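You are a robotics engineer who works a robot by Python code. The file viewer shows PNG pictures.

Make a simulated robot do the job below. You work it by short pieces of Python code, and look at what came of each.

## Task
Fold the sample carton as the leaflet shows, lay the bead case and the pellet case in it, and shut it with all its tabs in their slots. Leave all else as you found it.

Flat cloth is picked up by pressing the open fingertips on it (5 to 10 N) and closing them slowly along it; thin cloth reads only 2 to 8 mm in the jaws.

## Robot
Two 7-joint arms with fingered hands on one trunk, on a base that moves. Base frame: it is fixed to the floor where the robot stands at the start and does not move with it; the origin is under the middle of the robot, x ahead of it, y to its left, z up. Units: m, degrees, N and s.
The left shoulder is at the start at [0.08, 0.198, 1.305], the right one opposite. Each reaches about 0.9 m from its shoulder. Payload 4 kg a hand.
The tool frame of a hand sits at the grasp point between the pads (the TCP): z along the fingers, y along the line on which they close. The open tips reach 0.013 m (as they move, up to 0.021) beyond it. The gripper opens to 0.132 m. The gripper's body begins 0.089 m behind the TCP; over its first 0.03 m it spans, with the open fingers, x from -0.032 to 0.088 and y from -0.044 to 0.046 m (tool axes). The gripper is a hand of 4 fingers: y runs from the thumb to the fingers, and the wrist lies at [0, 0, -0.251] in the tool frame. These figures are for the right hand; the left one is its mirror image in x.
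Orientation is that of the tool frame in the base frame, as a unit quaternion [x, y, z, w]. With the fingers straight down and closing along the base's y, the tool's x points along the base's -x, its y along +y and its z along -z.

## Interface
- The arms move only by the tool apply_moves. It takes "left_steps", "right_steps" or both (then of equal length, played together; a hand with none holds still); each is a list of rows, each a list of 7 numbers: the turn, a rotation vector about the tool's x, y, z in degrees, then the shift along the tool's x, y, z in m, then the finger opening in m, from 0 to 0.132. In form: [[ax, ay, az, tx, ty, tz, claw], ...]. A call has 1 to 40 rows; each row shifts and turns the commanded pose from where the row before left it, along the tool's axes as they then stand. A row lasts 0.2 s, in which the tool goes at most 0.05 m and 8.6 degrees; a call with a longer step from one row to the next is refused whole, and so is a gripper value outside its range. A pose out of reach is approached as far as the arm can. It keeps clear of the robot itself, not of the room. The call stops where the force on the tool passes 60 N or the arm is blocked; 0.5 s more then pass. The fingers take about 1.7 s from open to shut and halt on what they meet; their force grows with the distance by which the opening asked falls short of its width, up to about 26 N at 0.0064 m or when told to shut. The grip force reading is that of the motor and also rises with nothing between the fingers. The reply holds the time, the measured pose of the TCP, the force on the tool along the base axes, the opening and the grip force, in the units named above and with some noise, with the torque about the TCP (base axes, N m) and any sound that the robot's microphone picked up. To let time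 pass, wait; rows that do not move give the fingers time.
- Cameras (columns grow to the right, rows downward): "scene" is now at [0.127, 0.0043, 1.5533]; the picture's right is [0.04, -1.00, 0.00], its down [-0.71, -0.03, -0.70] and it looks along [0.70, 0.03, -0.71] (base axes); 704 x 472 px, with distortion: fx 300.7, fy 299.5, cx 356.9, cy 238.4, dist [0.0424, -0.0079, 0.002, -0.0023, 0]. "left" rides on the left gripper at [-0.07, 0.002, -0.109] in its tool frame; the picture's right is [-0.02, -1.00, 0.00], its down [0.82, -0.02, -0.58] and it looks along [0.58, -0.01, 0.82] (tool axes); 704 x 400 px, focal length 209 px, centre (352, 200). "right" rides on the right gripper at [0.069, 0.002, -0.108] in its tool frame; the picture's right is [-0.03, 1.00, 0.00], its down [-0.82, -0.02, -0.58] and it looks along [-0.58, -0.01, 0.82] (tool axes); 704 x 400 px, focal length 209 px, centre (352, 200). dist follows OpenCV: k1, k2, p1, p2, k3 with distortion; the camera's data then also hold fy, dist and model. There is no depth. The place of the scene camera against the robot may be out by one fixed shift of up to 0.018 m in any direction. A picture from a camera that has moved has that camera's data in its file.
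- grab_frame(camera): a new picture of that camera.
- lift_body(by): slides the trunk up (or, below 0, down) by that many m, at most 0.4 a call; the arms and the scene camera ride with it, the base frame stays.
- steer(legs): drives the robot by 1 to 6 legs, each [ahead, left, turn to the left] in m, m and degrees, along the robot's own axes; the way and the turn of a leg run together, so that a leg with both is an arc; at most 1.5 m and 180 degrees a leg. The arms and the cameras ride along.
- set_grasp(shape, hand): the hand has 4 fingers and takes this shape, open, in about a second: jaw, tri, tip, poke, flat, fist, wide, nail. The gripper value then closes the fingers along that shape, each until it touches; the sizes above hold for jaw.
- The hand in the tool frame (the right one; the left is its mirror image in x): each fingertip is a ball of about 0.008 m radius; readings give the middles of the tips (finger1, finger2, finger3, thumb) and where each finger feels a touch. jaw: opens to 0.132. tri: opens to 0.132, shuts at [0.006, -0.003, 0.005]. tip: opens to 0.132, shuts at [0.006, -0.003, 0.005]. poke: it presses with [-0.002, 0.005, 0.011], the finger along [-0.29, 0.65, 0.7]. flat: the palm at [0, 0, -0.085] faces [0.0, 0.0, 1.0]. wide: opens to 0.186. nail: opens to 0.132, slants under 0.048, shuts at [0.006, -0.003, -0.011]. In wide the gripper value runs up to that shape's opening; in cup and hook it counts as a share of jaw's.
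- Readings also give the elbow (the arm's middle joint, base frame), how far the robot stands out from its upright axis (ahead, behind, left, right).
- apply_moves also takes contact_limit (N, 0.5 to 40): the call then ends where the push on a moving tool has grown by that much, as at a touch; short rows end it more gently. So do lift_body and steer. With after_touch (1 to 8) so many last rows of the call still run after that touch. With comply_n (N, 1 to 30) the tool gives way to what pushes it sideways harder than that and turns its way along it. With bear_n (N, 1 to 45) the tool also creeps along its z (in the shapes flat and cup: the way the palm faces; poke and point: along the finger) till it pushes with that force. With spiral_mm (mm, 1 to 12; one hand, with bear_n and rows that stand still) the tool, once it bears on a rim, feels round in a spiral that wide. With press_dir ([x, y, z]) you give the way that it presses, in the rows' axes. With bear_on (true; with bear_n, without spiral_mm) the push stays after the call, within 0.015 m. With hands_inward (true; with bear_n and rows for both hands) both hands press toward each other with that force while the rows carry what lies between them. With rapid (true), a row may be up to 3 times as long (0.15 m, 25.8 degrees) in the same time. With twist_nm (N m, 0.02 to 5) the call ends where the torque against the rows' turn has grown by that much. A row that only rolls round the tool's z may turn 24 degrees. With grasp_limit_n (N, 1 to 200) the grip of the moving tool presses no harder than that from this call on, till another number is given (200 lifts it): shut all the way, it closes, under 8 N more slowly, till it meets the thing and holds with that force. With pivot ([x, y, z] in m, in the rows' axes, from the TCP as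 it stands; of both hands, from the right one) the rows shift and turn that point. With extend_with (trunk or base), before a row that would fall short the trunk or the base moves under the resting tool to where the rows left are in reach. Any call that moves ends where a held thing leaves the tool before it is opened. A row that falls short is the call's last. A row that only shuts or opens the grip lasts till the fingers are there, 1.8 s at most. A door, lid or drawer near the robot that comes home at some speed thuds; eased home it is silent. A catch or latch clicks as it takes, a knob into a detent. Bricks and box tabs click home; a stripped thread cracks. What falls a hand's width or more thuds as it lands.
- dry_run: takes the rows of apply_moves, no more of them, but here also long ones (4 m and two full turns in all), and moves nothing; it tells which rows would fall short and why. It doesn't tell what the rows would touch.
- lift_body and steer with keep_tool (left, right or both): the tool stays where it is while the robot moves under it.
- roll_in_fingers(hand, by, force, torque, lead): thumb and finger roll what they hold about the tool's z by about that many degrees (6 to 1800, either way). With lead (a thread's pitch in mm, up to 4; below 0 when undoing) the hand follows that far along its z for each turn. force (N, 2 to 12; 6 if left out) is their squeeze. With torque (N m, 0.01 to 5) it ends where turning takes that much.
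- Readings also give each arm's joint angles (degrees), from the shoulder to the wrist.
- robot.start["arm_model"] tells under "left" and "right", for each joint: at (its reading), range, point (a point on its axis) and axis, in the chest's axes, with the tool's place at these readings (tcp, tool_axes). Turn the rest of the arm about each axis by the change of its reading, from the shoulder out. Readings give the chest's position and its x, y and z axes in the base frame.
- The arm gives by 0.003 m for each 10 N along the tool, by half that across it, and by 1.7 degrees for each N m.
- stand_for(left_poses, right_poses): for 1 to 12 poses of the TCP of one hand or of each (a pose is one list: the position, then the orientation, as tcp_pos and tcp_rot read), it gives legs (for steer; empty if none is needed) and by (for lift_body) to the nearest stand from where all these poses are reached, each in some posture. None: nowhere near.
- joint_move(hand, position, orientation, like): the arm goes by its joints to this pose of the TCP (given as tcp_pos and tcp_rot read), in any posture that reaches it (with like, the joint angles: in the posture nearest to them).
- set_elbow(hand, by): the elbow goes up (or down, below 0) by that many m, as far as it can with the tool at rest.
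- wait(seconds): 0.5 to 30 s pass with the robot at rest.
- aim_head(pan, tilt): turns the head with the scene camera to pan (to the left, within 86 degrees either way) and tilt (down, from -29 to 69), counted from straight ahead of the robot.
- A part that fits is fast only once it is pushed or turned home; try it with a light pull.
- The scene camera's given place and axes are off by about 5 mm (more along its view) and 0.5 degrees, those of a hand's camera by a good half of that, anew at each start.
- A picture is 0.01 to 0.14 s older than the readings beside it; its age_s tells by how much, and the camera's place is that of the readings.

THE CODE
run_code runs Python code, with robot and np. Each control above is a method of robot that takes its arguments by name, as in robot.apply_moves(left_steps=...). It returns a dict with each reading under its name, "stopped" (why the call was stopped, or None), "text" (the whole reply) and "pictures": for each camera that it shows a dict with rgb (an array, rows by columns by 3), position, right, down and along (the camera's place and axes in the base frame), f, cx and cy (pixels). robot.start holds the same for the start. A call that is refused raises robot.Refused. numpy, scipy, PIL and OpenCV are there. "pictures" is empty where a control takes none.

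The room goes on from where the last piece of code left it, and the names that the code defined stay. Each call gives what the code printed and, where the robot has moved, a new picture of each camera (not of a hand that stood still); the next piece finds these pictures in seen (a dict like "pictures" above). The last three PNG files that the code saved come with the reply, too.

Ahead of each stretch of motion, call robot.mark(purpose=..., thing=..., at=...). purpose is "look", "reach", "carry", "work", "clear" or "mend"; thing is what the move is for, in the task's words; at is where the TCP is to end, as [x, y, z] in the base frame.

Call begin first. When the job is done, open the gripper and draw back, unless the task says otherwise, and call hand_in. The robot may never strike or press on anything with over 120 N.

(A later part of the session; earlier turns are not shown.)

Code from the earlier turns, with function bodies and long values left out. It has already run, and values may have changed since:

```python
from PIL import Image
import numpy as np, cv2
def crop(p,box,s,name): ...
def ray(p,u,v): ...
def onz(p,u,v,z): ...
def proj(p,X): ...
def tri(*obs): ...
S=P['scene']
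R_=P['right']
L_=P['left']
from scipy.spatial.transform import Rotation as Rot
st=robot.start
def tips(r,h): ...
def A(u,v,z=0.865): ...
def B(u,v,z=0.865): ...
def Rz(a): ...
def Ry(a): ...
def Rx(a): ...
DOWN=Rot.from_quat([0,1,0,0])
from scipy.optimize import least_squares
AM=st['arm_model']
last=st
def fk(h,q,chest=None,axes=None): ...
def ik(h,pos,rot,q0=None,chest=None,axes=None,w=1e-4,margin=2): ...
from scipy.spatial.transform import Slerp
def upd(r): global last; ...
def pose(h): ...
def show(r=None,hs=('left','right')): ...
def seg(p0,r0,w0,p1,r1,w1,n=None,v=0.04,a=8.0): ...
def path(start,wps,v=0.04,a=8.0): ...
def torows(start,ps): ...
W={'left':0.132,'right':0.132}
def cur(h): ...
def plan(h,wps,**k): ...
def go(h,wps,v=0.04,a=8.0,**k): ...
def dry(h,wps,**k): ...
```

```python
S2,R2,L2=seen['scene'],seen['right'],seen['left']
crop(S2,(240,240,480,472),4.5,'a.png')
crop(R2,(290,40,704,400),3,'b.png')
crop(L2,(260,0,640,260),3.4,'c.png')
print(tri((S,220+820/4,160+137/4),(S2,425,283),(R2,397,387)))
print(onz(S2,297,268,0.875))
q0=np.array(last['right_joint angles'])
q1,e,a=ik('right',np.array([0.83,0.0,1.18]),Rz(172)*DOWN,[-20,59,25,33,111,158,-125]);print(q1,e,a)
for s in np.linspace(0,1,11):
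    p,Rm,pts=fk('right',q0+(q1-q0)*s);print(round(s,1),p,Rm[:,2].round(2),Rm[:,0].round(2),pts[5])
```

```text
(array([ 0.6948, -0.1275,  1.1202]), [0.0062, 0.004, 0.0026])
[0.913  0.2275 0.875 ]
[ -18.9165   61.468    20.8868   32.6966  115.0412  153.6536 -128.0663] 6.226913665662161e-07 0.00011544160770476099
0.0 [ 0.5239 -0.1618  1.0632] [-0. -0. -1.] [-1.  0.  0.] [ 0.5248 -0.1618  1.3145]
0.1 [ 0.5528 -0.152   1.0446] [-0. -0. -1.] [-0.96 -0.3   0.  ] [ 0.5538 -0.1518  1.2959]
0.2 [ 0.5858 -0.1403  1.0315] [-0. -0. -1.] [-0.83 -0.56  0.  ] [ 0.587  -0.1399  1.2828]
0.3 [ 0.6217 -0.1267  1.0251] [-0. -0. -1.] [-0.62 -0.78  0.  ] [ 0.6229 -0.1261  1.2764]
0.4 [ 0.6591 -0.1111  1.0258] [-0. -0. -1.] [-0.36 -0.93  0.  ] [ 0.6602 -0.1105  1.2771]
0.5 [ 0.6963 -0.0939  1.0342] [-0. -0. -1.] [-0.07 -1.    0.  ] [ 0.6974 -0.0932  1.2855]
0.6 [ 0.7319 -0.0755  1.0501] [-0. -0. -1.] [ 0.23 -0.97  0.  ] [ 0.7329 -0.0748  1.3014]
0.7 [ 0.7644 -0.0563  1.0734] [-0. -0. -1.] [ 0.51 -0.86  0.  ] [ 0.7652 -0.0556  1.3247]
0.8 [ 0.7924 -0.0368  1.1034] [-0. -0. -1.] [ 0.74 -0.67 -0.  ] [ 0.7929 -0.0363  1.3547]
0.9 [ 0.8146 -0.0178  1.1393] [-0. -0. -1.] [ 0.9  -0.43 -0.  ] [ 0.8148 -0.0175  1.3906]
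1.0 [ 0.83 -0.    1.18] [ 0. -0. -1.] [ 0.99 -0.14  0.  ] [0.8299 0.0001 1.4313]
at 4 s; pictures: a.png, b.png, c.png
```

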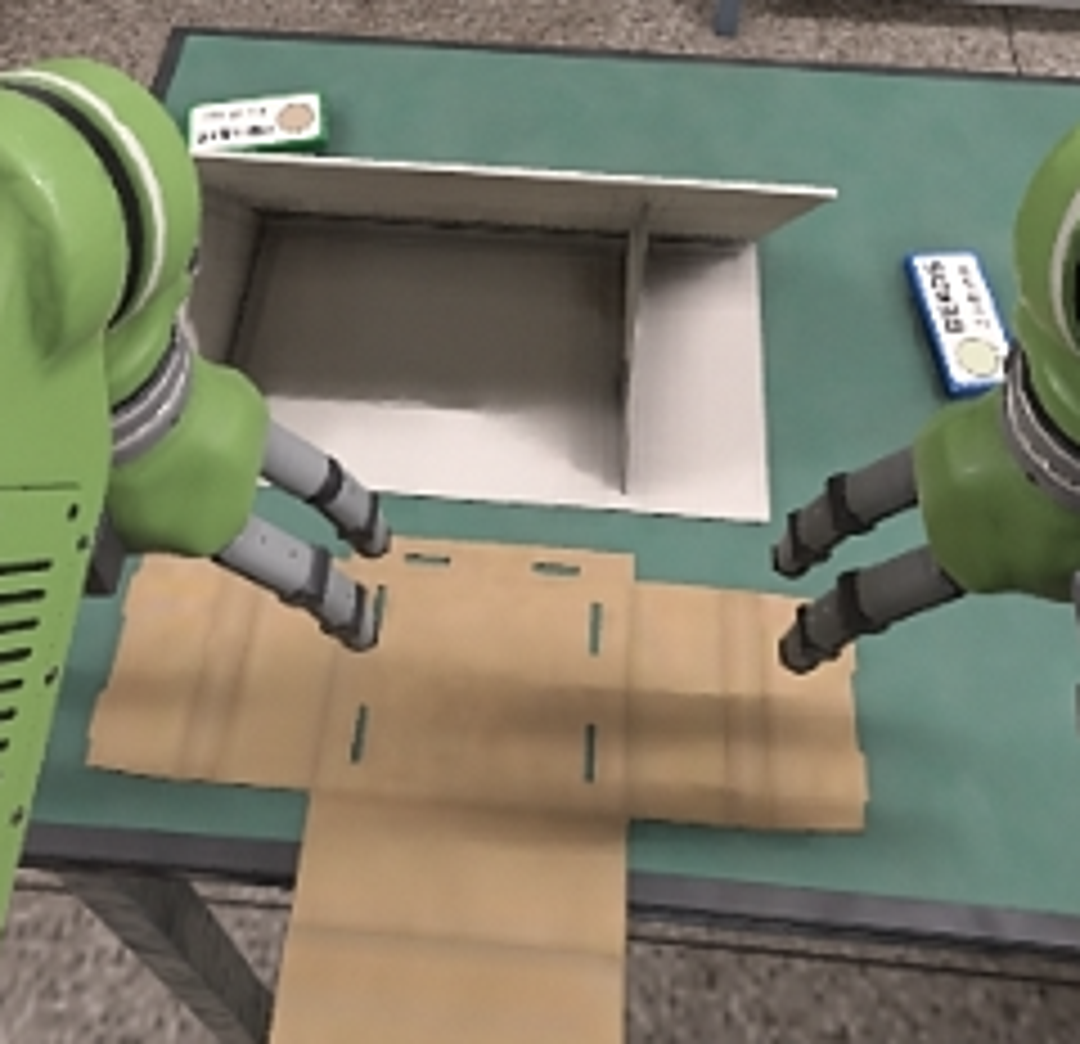

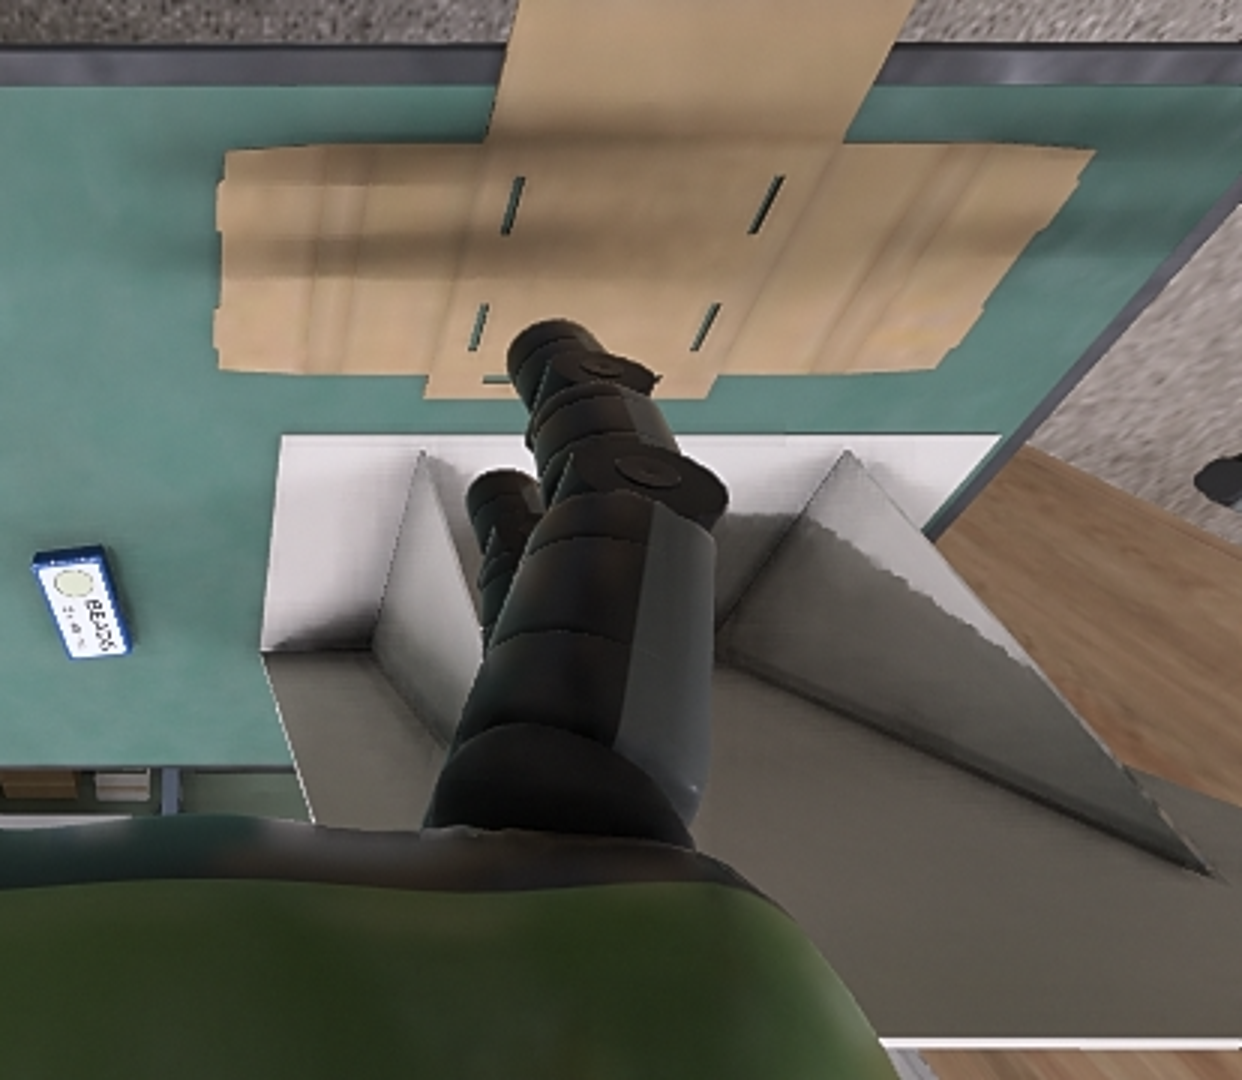

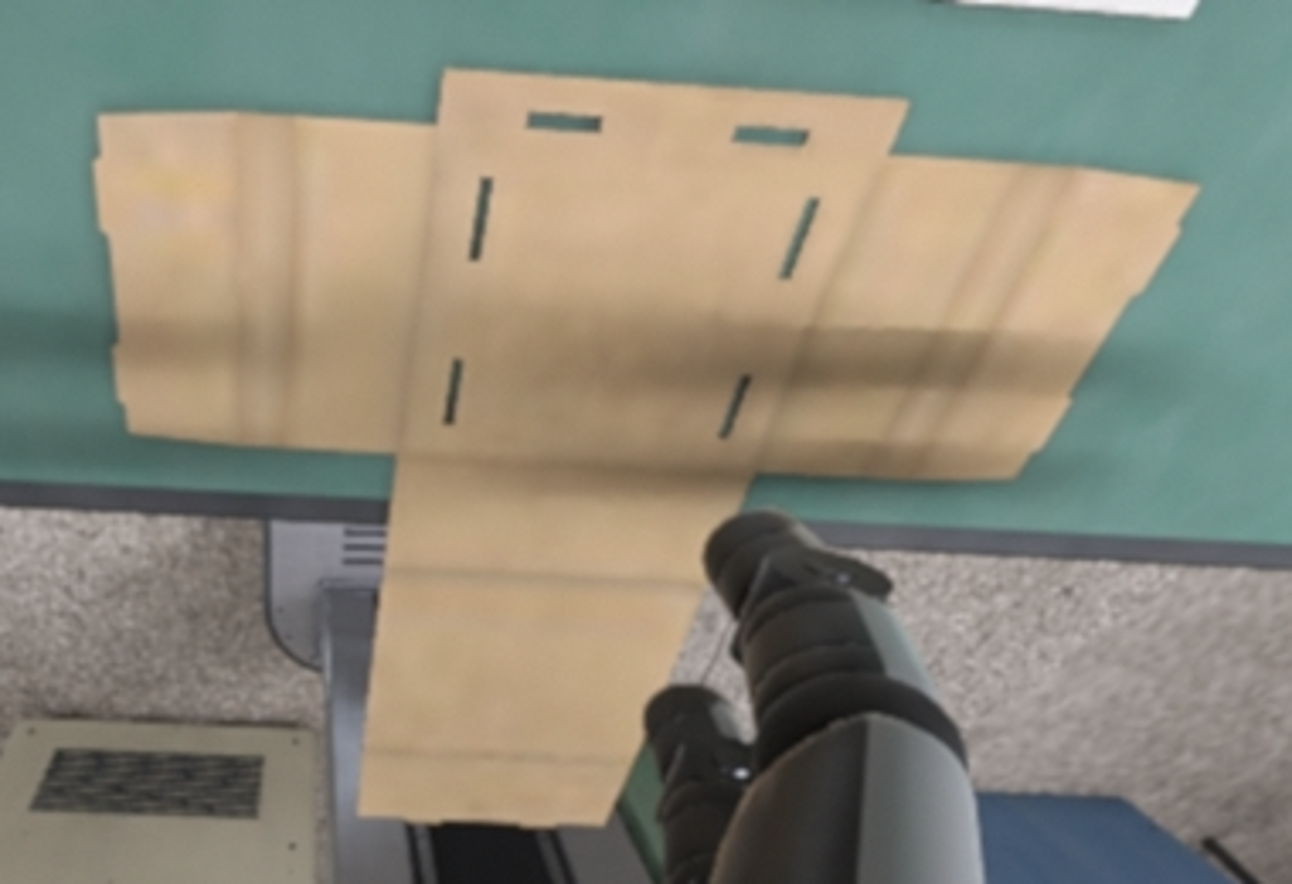

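```python
from scipy.interpolate import CubicSpline, PchipInterpolator
from scipy.spatial.transform import RotationSpline
def smooth(start,wps,v=0.04,a=7.8):
    ks=[start]
    for w in wps: ks.append((np.array(w[0],float),w[1] if w[1] is not None else ks[-1][1],w[2] if w[2] is not None else ks[-1][2]))
    t=[0]
    for k0,k1 in zip(ks,ks[1:]): t.append(t[-1]+max(np.linalg.norm(k1[0]-k0[0])/v,np.degrees((k0[1].inv()*k1[1]).magnitude())/a,0.3))
    ps=PchipInterpolator(t,np.array([k[0] for k in ks]));sl=Slerp(t,Rot.concatenate([k[1] for k in ks]))
    tt=np.linspace(0,t[-1],600);Pp=ps(tt);Rr=sl(tt)
    ds=np.maximum(np.linalg.norm(np.diff(Pp,axis=0),axis=1)/v,np.degrees((Rr[:-1].inv()*Rr[1:]).magnitude())/a)+1e-9
    s=np.r_[0,np.cumsum(ds)];n=max(1,int(np.ceil(s[-1]-1e-3)))
    ti=np.clip(np.interp(np.linspace(0,s[-1],n+1)[1:],s,tt),0,t[-1])
    return [(ps(x),sl(x),float(np.interp(x,t,[k[2] for k in ks]))) for x in ti]
def splan(h,wps,**k):
    s=cur(h); return torows(s,smooth(s,wps,**k))
def run(h,rows,**k):
    for i in range(0,len(rows),40):
        r=upd(robot.apply_moves(**{h+'_steps':rows[i:i+40]},**k)); W[h]=rows[i:i+40][-1][6]
        if r['stopped']: break
    return r
wp=[([0.66,-0.24,1.09],Rz(55)*DOWN,None),([0.78,-0.21,1.16],Rz(115)*DOWN,None),([0.83,-0.02,1.18],Rz(172)*DOWN,None)]
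rows=splan('right',wp);print(len(rows));print(robot.dry_run(right_steps=rows)['text'])
for p,r,w in smooth(cur('right'),wp)[::2]: print(p)
```

```text
23
right hand would fall short: row 2 (row 2: joint 3, 6 at its end (1 is at the shoulder); short by 0.025 m and 7.0 degrees; another posture of the arm reaches the last pose; with extend_with the robot looks for a place from which the rows are in reach)
right fingertips at the last pose, as now bent (base frame): [[0.835, -0.096, 1.177], [0.799, -0.091, 1.177], [0.82, 0.055, 1.177], [0.856, 0.05, 1.177]]
[ 0.5445 -0.1785  1.0653]
[ 0.5829 -0.2084  1.0708]
[ 0.6194 -0.23    1.0787]
[ 0.6539 -0.2397  1.0882]
[ 0.6876 -0.2385  1.1017]
[ 0.7214 -0.233   1.122 ]
[ 0.752  -0.2241  1.1429]
[ 0.7763 -0.2125  1.1582]
[ 0.7943 -0.1909  1.1664]
[ 0.81   -0.1474  1.1733]
[ 0.8223 -0.0882  1.1781]
[ 0.83 -0.02  1.18]
at 4 s; pictures: scene
```

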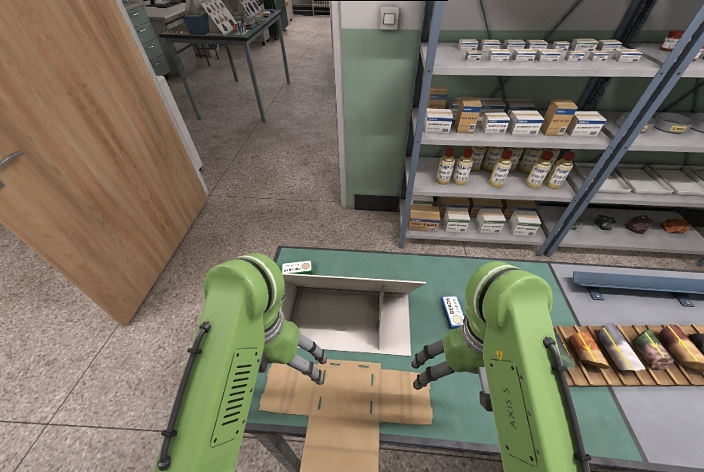

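```python
wp=[([0.66,-0.24,1.08],Ry(-14)*Rz(50)*DOWN,None),([0.78,-0.21,1.16],Ry(-6)*Rz(115)*DOWN,None),([0.83,-0.02,1.18],Rz(172)*DOWN,None)]
rows=splan('right',wp);t=robot.dry_run(right_steps=rows)['text'];print(t)
if 'fall short' not in t:
    robot.mark(purpose='look',thing='leaflet',at=[0.83,-0.02,1.18])
    run('right',rows);show(hs=['right'])
    p=robot.grab_frame(camera='right')['pictures']['right'];R3=p
    crop(p,(120,40,560,340),3,'a.png')
```

```text
every row is in reach
right fingertips at the last pose, as now bent (base frame): [[0.835, -0.096, 1.177], [0.799, -0.091, 1.177], [0.82, 0.056, 1.177], [0.855, 0.051, 1.177]]
t 9.0 stopped None base [0.1682, -0.0029, -0.1] chest [0.1733, 0.0005, 1.4011]
right pos [0.8274, -0.0189, 1.1827] x [ 0.99 -0.13  0.  ] z [ 0. -0. -1.] F [0.3, -0.2, 1.4] w 0.132 gf 0.1 q [-17.3, 55.9, 41.9, 12.1, 125.2, 141.0, -119.7]
right joints allow a turn about the tool's z of: [310.0, -50.0]
at 9 s; pictures: scene, right, a.png
```

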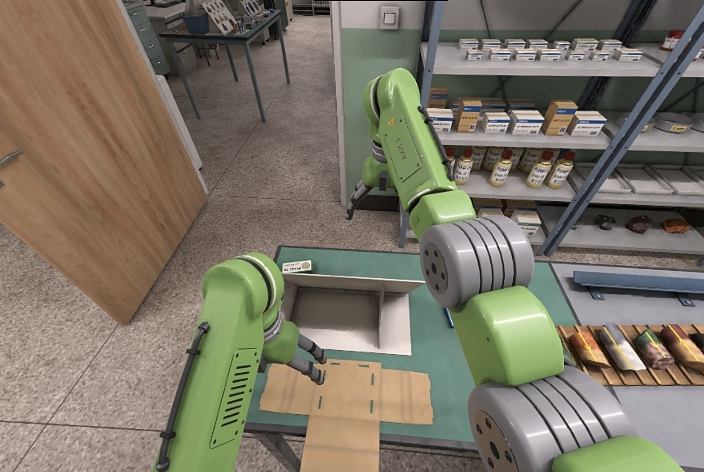

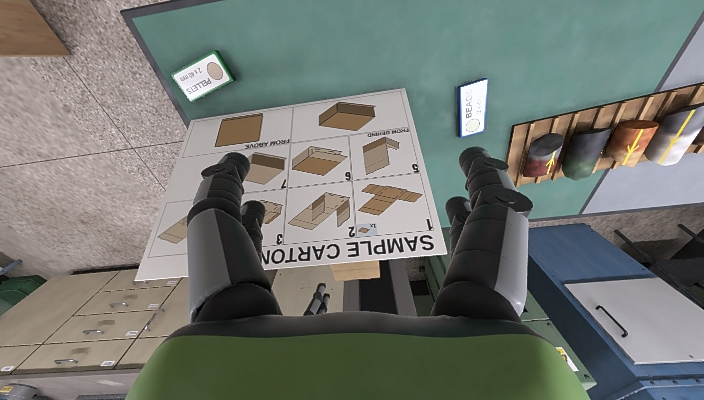

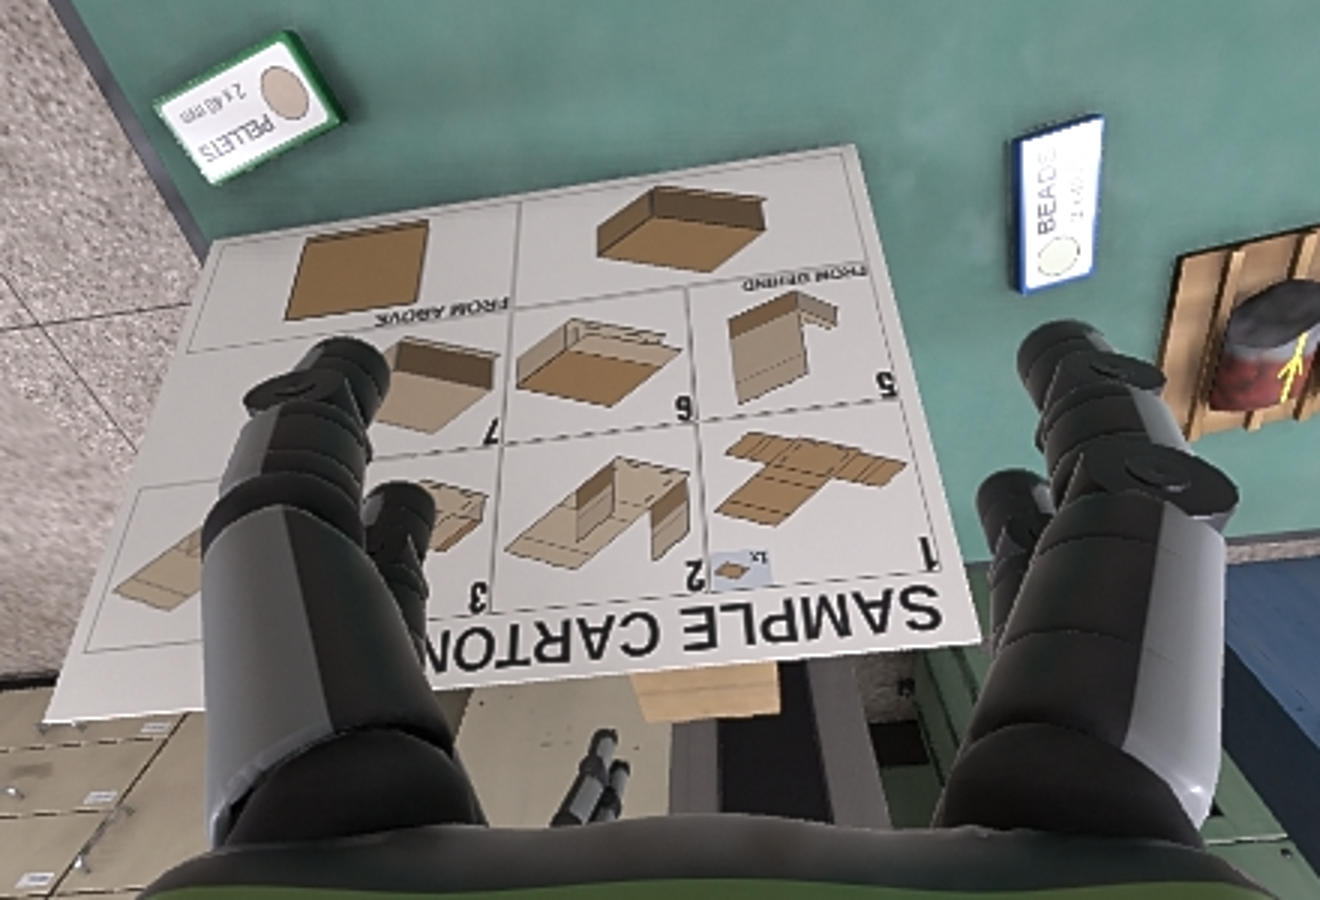

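```python
def avg(cam,n=4):
    fr=[robot.grab_frame(camera=cam)['pictures'][cam] for _ in range(n)]
    p=dict(fr[-1]);p['rgb']=np.mean([f['rgb'] for f in fr],0).round().astype(np.uint8)
    for k in('position','right','down','along'): p[k]=np.mean([f[k] for f in fr],0)
    return p
R3=avg('right',3)
src=np.float32([[120+983/3,40+644/3],[120+44/3,40+723/3],[120+213/3,40+241/3],[120+856/3,40+144/3]])
H=cv2.getPerspectiveTransform(src-0.5,np.float32([[0,0],[1400,0],[1400,990],[0,990]]))
Image.fromarray(cv2.warpPerspective(R3['rgb'],H,(1400,990),flags=cv2.INTER_CUBIC)).save('a.png')
wp=[([0.815,0.11,1.15],Rz(168)*DOWN,None)]
rows=splan('right',wp);t=robot.dry_run(right_steps=rows)['text'];print(t)
if 'fall short' not in t:
    robot.mark(purpose='look',thing='leaflet',at=[0.815,0.11,1.15])
    run('right',rows);show(hs=['right'])
    R4=avg('right',3)
    crop(R4,(160,0,600,340),3,'b.png')
```

```text
every row is in reach
right fingertips at the last pose, as now bent (base frame): [[0.817, 0.033, 1.144], [0.782, 0.041, 1.144], [0.814, 0.185, 1.144], [0.849, 0.178, 1.144]]
t 10.5 stopped None base [0.1682, -0.0029, -0.1] chest [0.1736, 0.0012, 1.3996]
right pos [0.8162, 0.1107, 1.1493] x [ 0.98 -0.21  0.  ] z [ 0. -0. -1.] F [0.2, -0.3, 0.6] w 0.132 gf 0.1 q [-28.7, 78.7, 3.5, 18.3, 136.0, 125.1, -93.2]
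right joints allow a turn about the tool's z of: [260.0, -80.0]
at 10 s; pictures: scene, right, a.png, b.png
```

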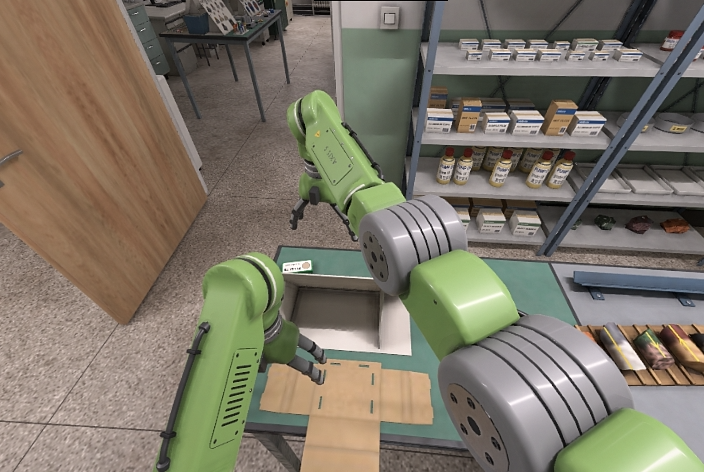

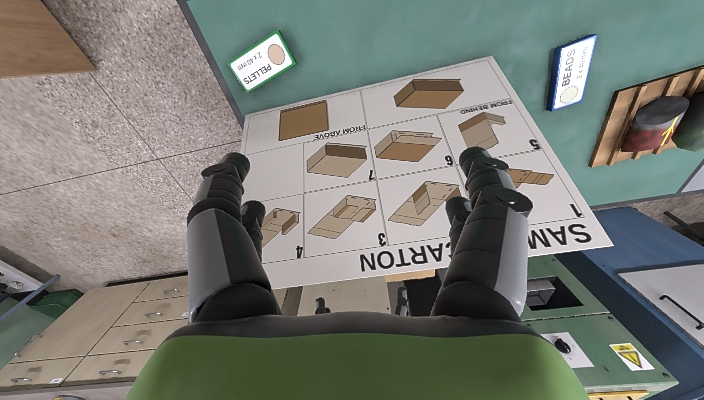

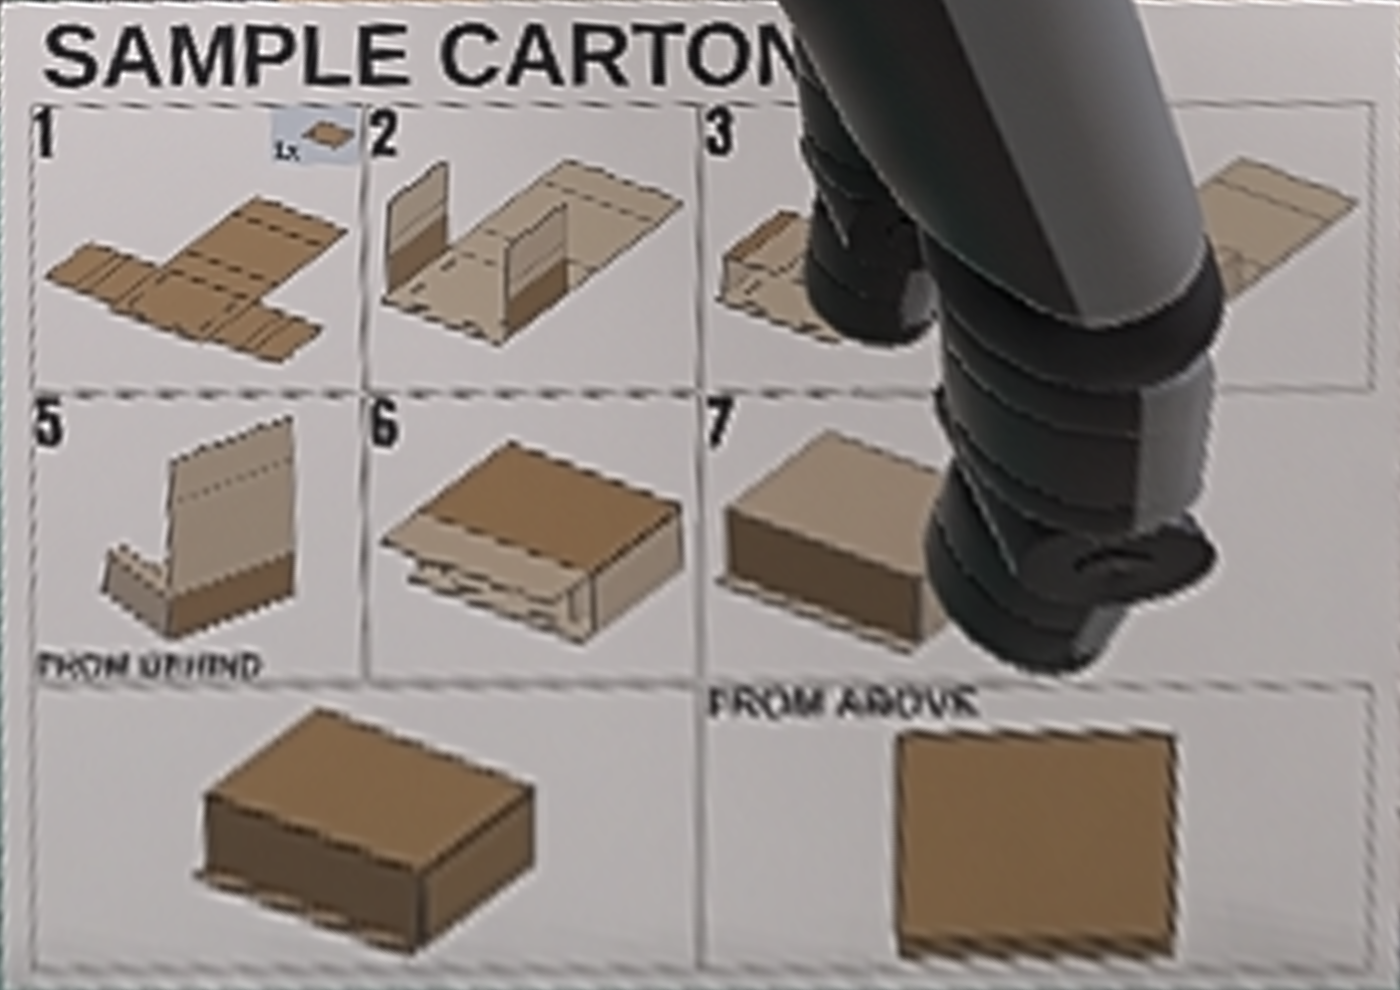

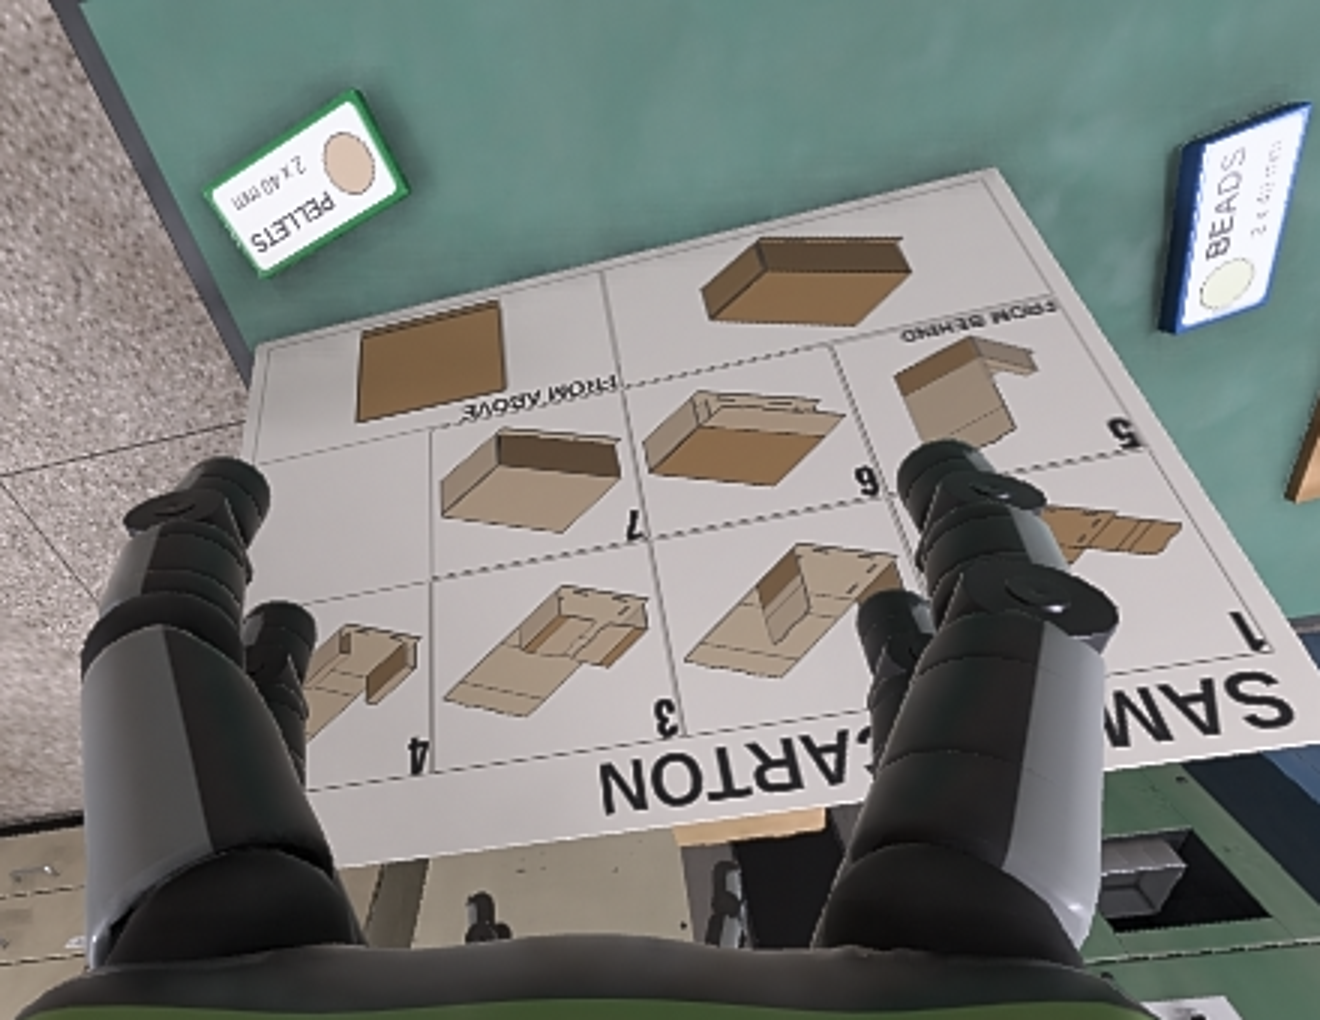

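```python
# leaflet corners by triangulation
def c3(u,v): return (R3,120+u/3-0.5,40+v/3-0.5)
def c4(u,v): return (R4,160+u/3-0.5,v/3-0.5)
TR=tri(c3(983,644),(R4,613,245));BR=tri(c3(856,144),c4(996,168));BL=tri(c3(213,241),c4(256,346))
print(TR,BR,BL)
TR,BR,BL=TR[0],BR[0],BL[0]
uu,vv=np.meshgrid(np.linspace(0.45,1,1200),np.linspace(0.08,0.7,950))
X=TR+vv[...,None]*(BR-TR)+uu[...,None]*(BL-BR)
m=proj(R4,X.reshape(-1,3)).reshape(*uu.shape,2).astype(np.float32)
Image.fromarray(cv2.remap(R4['rgb'],m[...,0],m[...,1],cv2.INTER_CUBIC)).save('a.png')
def ortho(p,x0,x1,y0,y1,z,res=0.0004,name=None,grid=0.02):
    xs=np.arange(x1,x0,-res);ys=np.arange(y1,y0,-res)
    Y,X=np.meshgrid(ys,xs);Q=np.stack([X,Y,np.full_like(X,z)],-1).reshape(-1,3)
    m=proj(p,Q).reshape(*X.shape,2).astype(np.float32)
    im=cv2.remap(p['rgb'],m[...,0],m[...,1],cv2.INTER_CUBIC).copy()
    if grid:
        for x in np.arange(np.ceil(x0/grid)*grid,x1,grid):
            v=int(round((x1-x)/res));cv2.line(im,(0,v),(12,v),(255,0,0),1);cv2.putText(im,'%.2f'%x,(14,v+4),0,0.4,(255,0,0),1)
        for y in np.arange(np.ceil(y0/grid)*grid,y1,grid):
            u=int(round((y1-y)/res));cv2.line(im,(u,0),(u,12),(255,0,0),1);cv2.putText(im,'%.2f'%y,(u-16,24),0,0.4,(255,0,0),1)
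    if name: Image.fromarray(im).save(name)
    return im
crop(R3,(160,40,250,110),10,'b.png');crop(R4,(215,20,305,100),10,'c.png')
```

```text
(array([ 0.6789, -0.1137,  1.118 ]), [0.0009, 0.0009]) (array([ 0.8302, -0.1191,  0.8534]), [0.0, 0.0]) (array([0.8406, 0.3087, 0.8525]), [0.0001, 0.0001])
at 10 s; pictures: a.png, b.png, c.png
```

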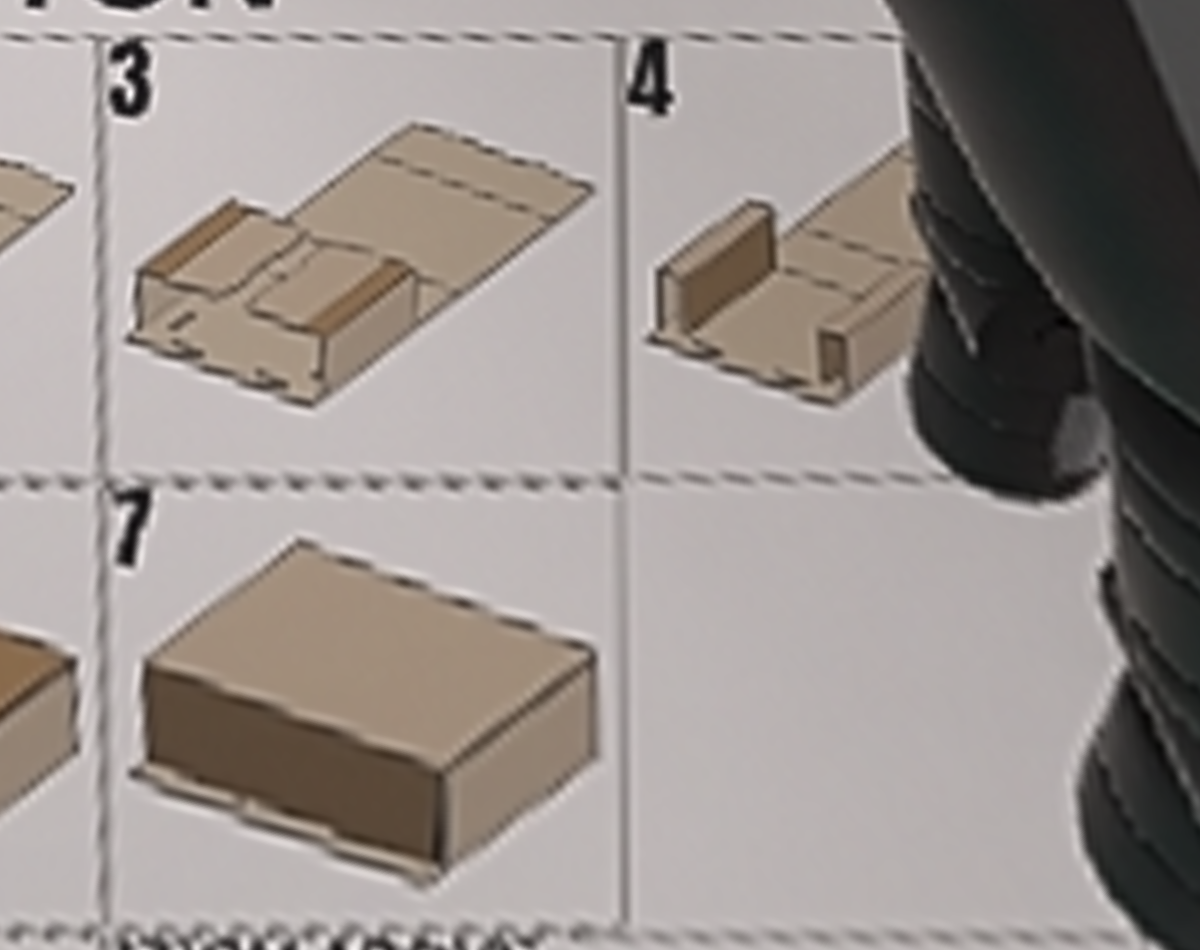

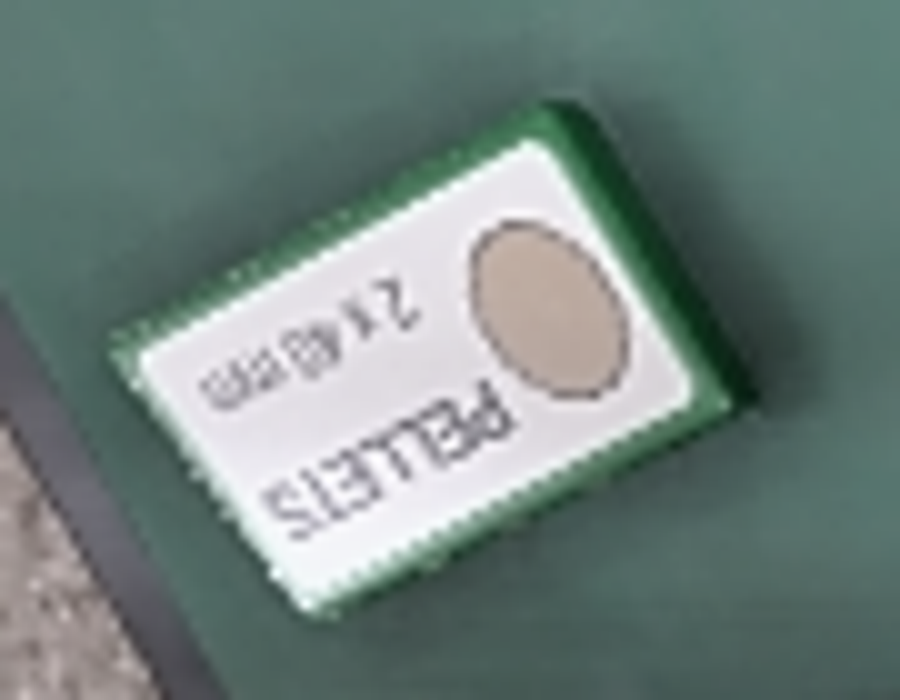

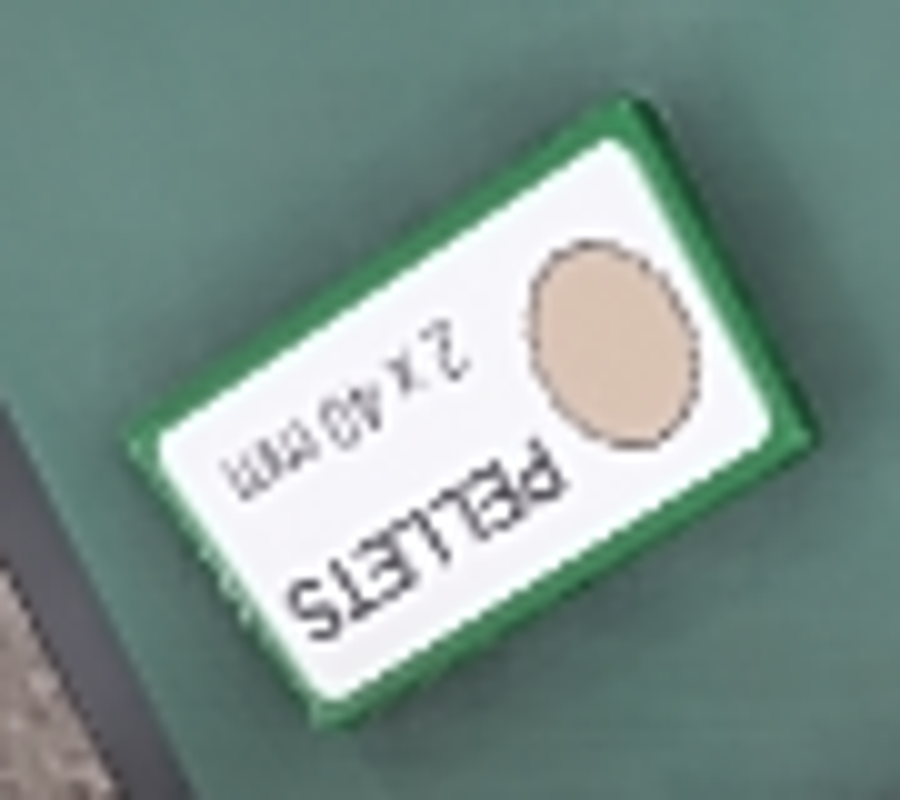

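```python
def r2(u,v): return (R2,290+u/3-.5,40+v/3-.5)
def l2(u,v): return (L2,260+u/3.4-.5,v/3.4-.5)
def s2(u,v): return (S2,240+u/4.5-.5,240+v/4.5-.5)
F=dict(wRn=(r2(227,152),l2(1016,479),s2(863,830)),wRf=(r2(218,368),l2(1200,186)),bNR=(r2(487,142),l2(752,473),s2(627,818)),bNL=(r2(843,143),l2(396,455),s2(309,790)),
 bFR=(r2(425,399),l2(910,100),s2(635,553)),bFL=(r2(706,399),l2(444,68)),wLn=(r2(1096,150),l2(128,433),s2(90,765)),wLf=(r2(935,368),l2(99,115)),
 RN0=(r2(519,177),l2(724,437),s2(589,781)),RN1=(r2(506,234),l2(746,376),s2(591,724)),RF0=(r2(484,304),l2(785,278),s2(595,654)),RF1=(r2(473,351),l2(814,199),s2(597,603)),
 LN0=(r2(779,176),l2(450,424),s2(356,762)),LN1=(r2(753,234),l2(458,360),s2(363,705)),LF0=(r2(716,304),l2(475,260)),LF1=(r2(695,351),l2(486,178)))
for k,v in F.items():
    X,e=tri(*v[:2]);print(k,X,e, onz(*v[0],0.857)[:2],onz(*v[1],0.857)[:2],onz(*v[2],0.857)[:2] if len(v)>2 else '')
print('pellet')
for a,b in zip([(545,100),(735,410),(312,620),(108,340)],[(628,92),(815,440),(322,732),(125,440)]):
    print(tri((R3,160+a[0]/10-.5,40+a[1]/10-.5),(R4,215+b[0]/10-.5,20+b[1]/10-.5)))
crop(R3,(440,65,510,150),10,'a.png');crop(R4,(535,25,610,120),10,'b.png')
ortho(L2,0.24,0.66,-0.18,0.27,0.857,name='c.png')
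```

```text
wRn [ 0.4953 -0.144   0.867 ] [0.0008, 0.0008] [ 0.4973 -0.1438] [ 0.4913 -0.1537] [ 0.4915 -0.1574]
wRf [ 0.5996 -0.1481  0.8644] [0.0005, 0.0005] [ 0.6025 -0.1476] [ 0.6001 -0.156 ] 
bNR [ 0.4944 -0.03    0.863 ] [0.0013, 0.0013] [ 0.4964 -0.028 ] [ 0.4912 -0.0333] [ 0.4911 -0.0383]
bNL [0.4987 0.1275 0.8619] [0.0018, 0.0018] [0.5009 0.1309] [0.4954 0.1275] [0.497  0.1252]
bFR [ 0.6209 -0.0338  0.8637] [0.0, 0.0] [ 0.6245 -0.031 ] [ 0.6215 -0.0382] [ 0.624 -0.044]
bFL [0.626  0.1235 0.8611] [0.0004, 0.0004] [0.6287 0.1271] [0.626  0.1231] 
wLn [0.5048 0.2434 0.8601] [0.0017, 0.0017] [0.5067 0.2459] [0.5022 0.245 ] [0.5046 0.2406]
wLf [0.611  0.2404 0.8597] [0.0004, 0.0004] [0.6128 0.2436] [0.6108 0.2412] 
RN0 [ 0.5092 -0.0121  0.8627] [0.001, 0.001] [ 0.5111 -0.0098] [ 0.5067 -0.015 ] [ 0.5067 -0.0187]
RN1 [ 0.5338 -0.0119  0.8634] [0.0008, 0.0008] [ 0.5361 -0.0091] [ 0.5317 -0.0152] [ 0.5333 -0.0195]
RF0 [ 0.5682 -0.0138  0.8626] [0.0002, 0.0002] [ 0.5705 -0.0112] [ 0.5675 -0.017 ] [ 0.5681 -0.0213]
RF1 [ 0.5931 -0.0137  0.8633] [0.0003, 0.0003] [ 0.5962 -0.0108] [ 0.5928 -0.0173] [ 0.5951 -0.0221]
LN0 [0.5118 0.1059 0.8617] [0.0012, 0.0012] [0.5138 0.1092] [0.5094 0.1054] [0.5105 0.1029]
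LN1 [0.537  0.1061 0.862 ] [0.0011, 0.0011] [0.5392 0.1098] [0.5351 0.1055] [0.5375 0.1029]
LF0 [0.5715 0.1046 0.861 ] [0.0006, 0.0006] [0.5736 0.1078] [0.5706 0.104 ] 
LF1 [0.5967 0.1047 0.8615] [0.0006, 0.0006] [0.5993 0.1083] [0.5962 0.104 ] 
pellet
(array([0.9387, 0.1945, 0.8642]), [0.0, 0.0])
(array([0.8921, 0.1837, 0.8668]), [0.0004, 0.0004])
(array([0.8726, 0.2832, 0.8593]), [0.0006, 0.0006])
(array([0.9191, 0.2937, 0.8566]), [0.0006, 0.0006])
at 10 s; pictures: a.png, b.png, c.png
```

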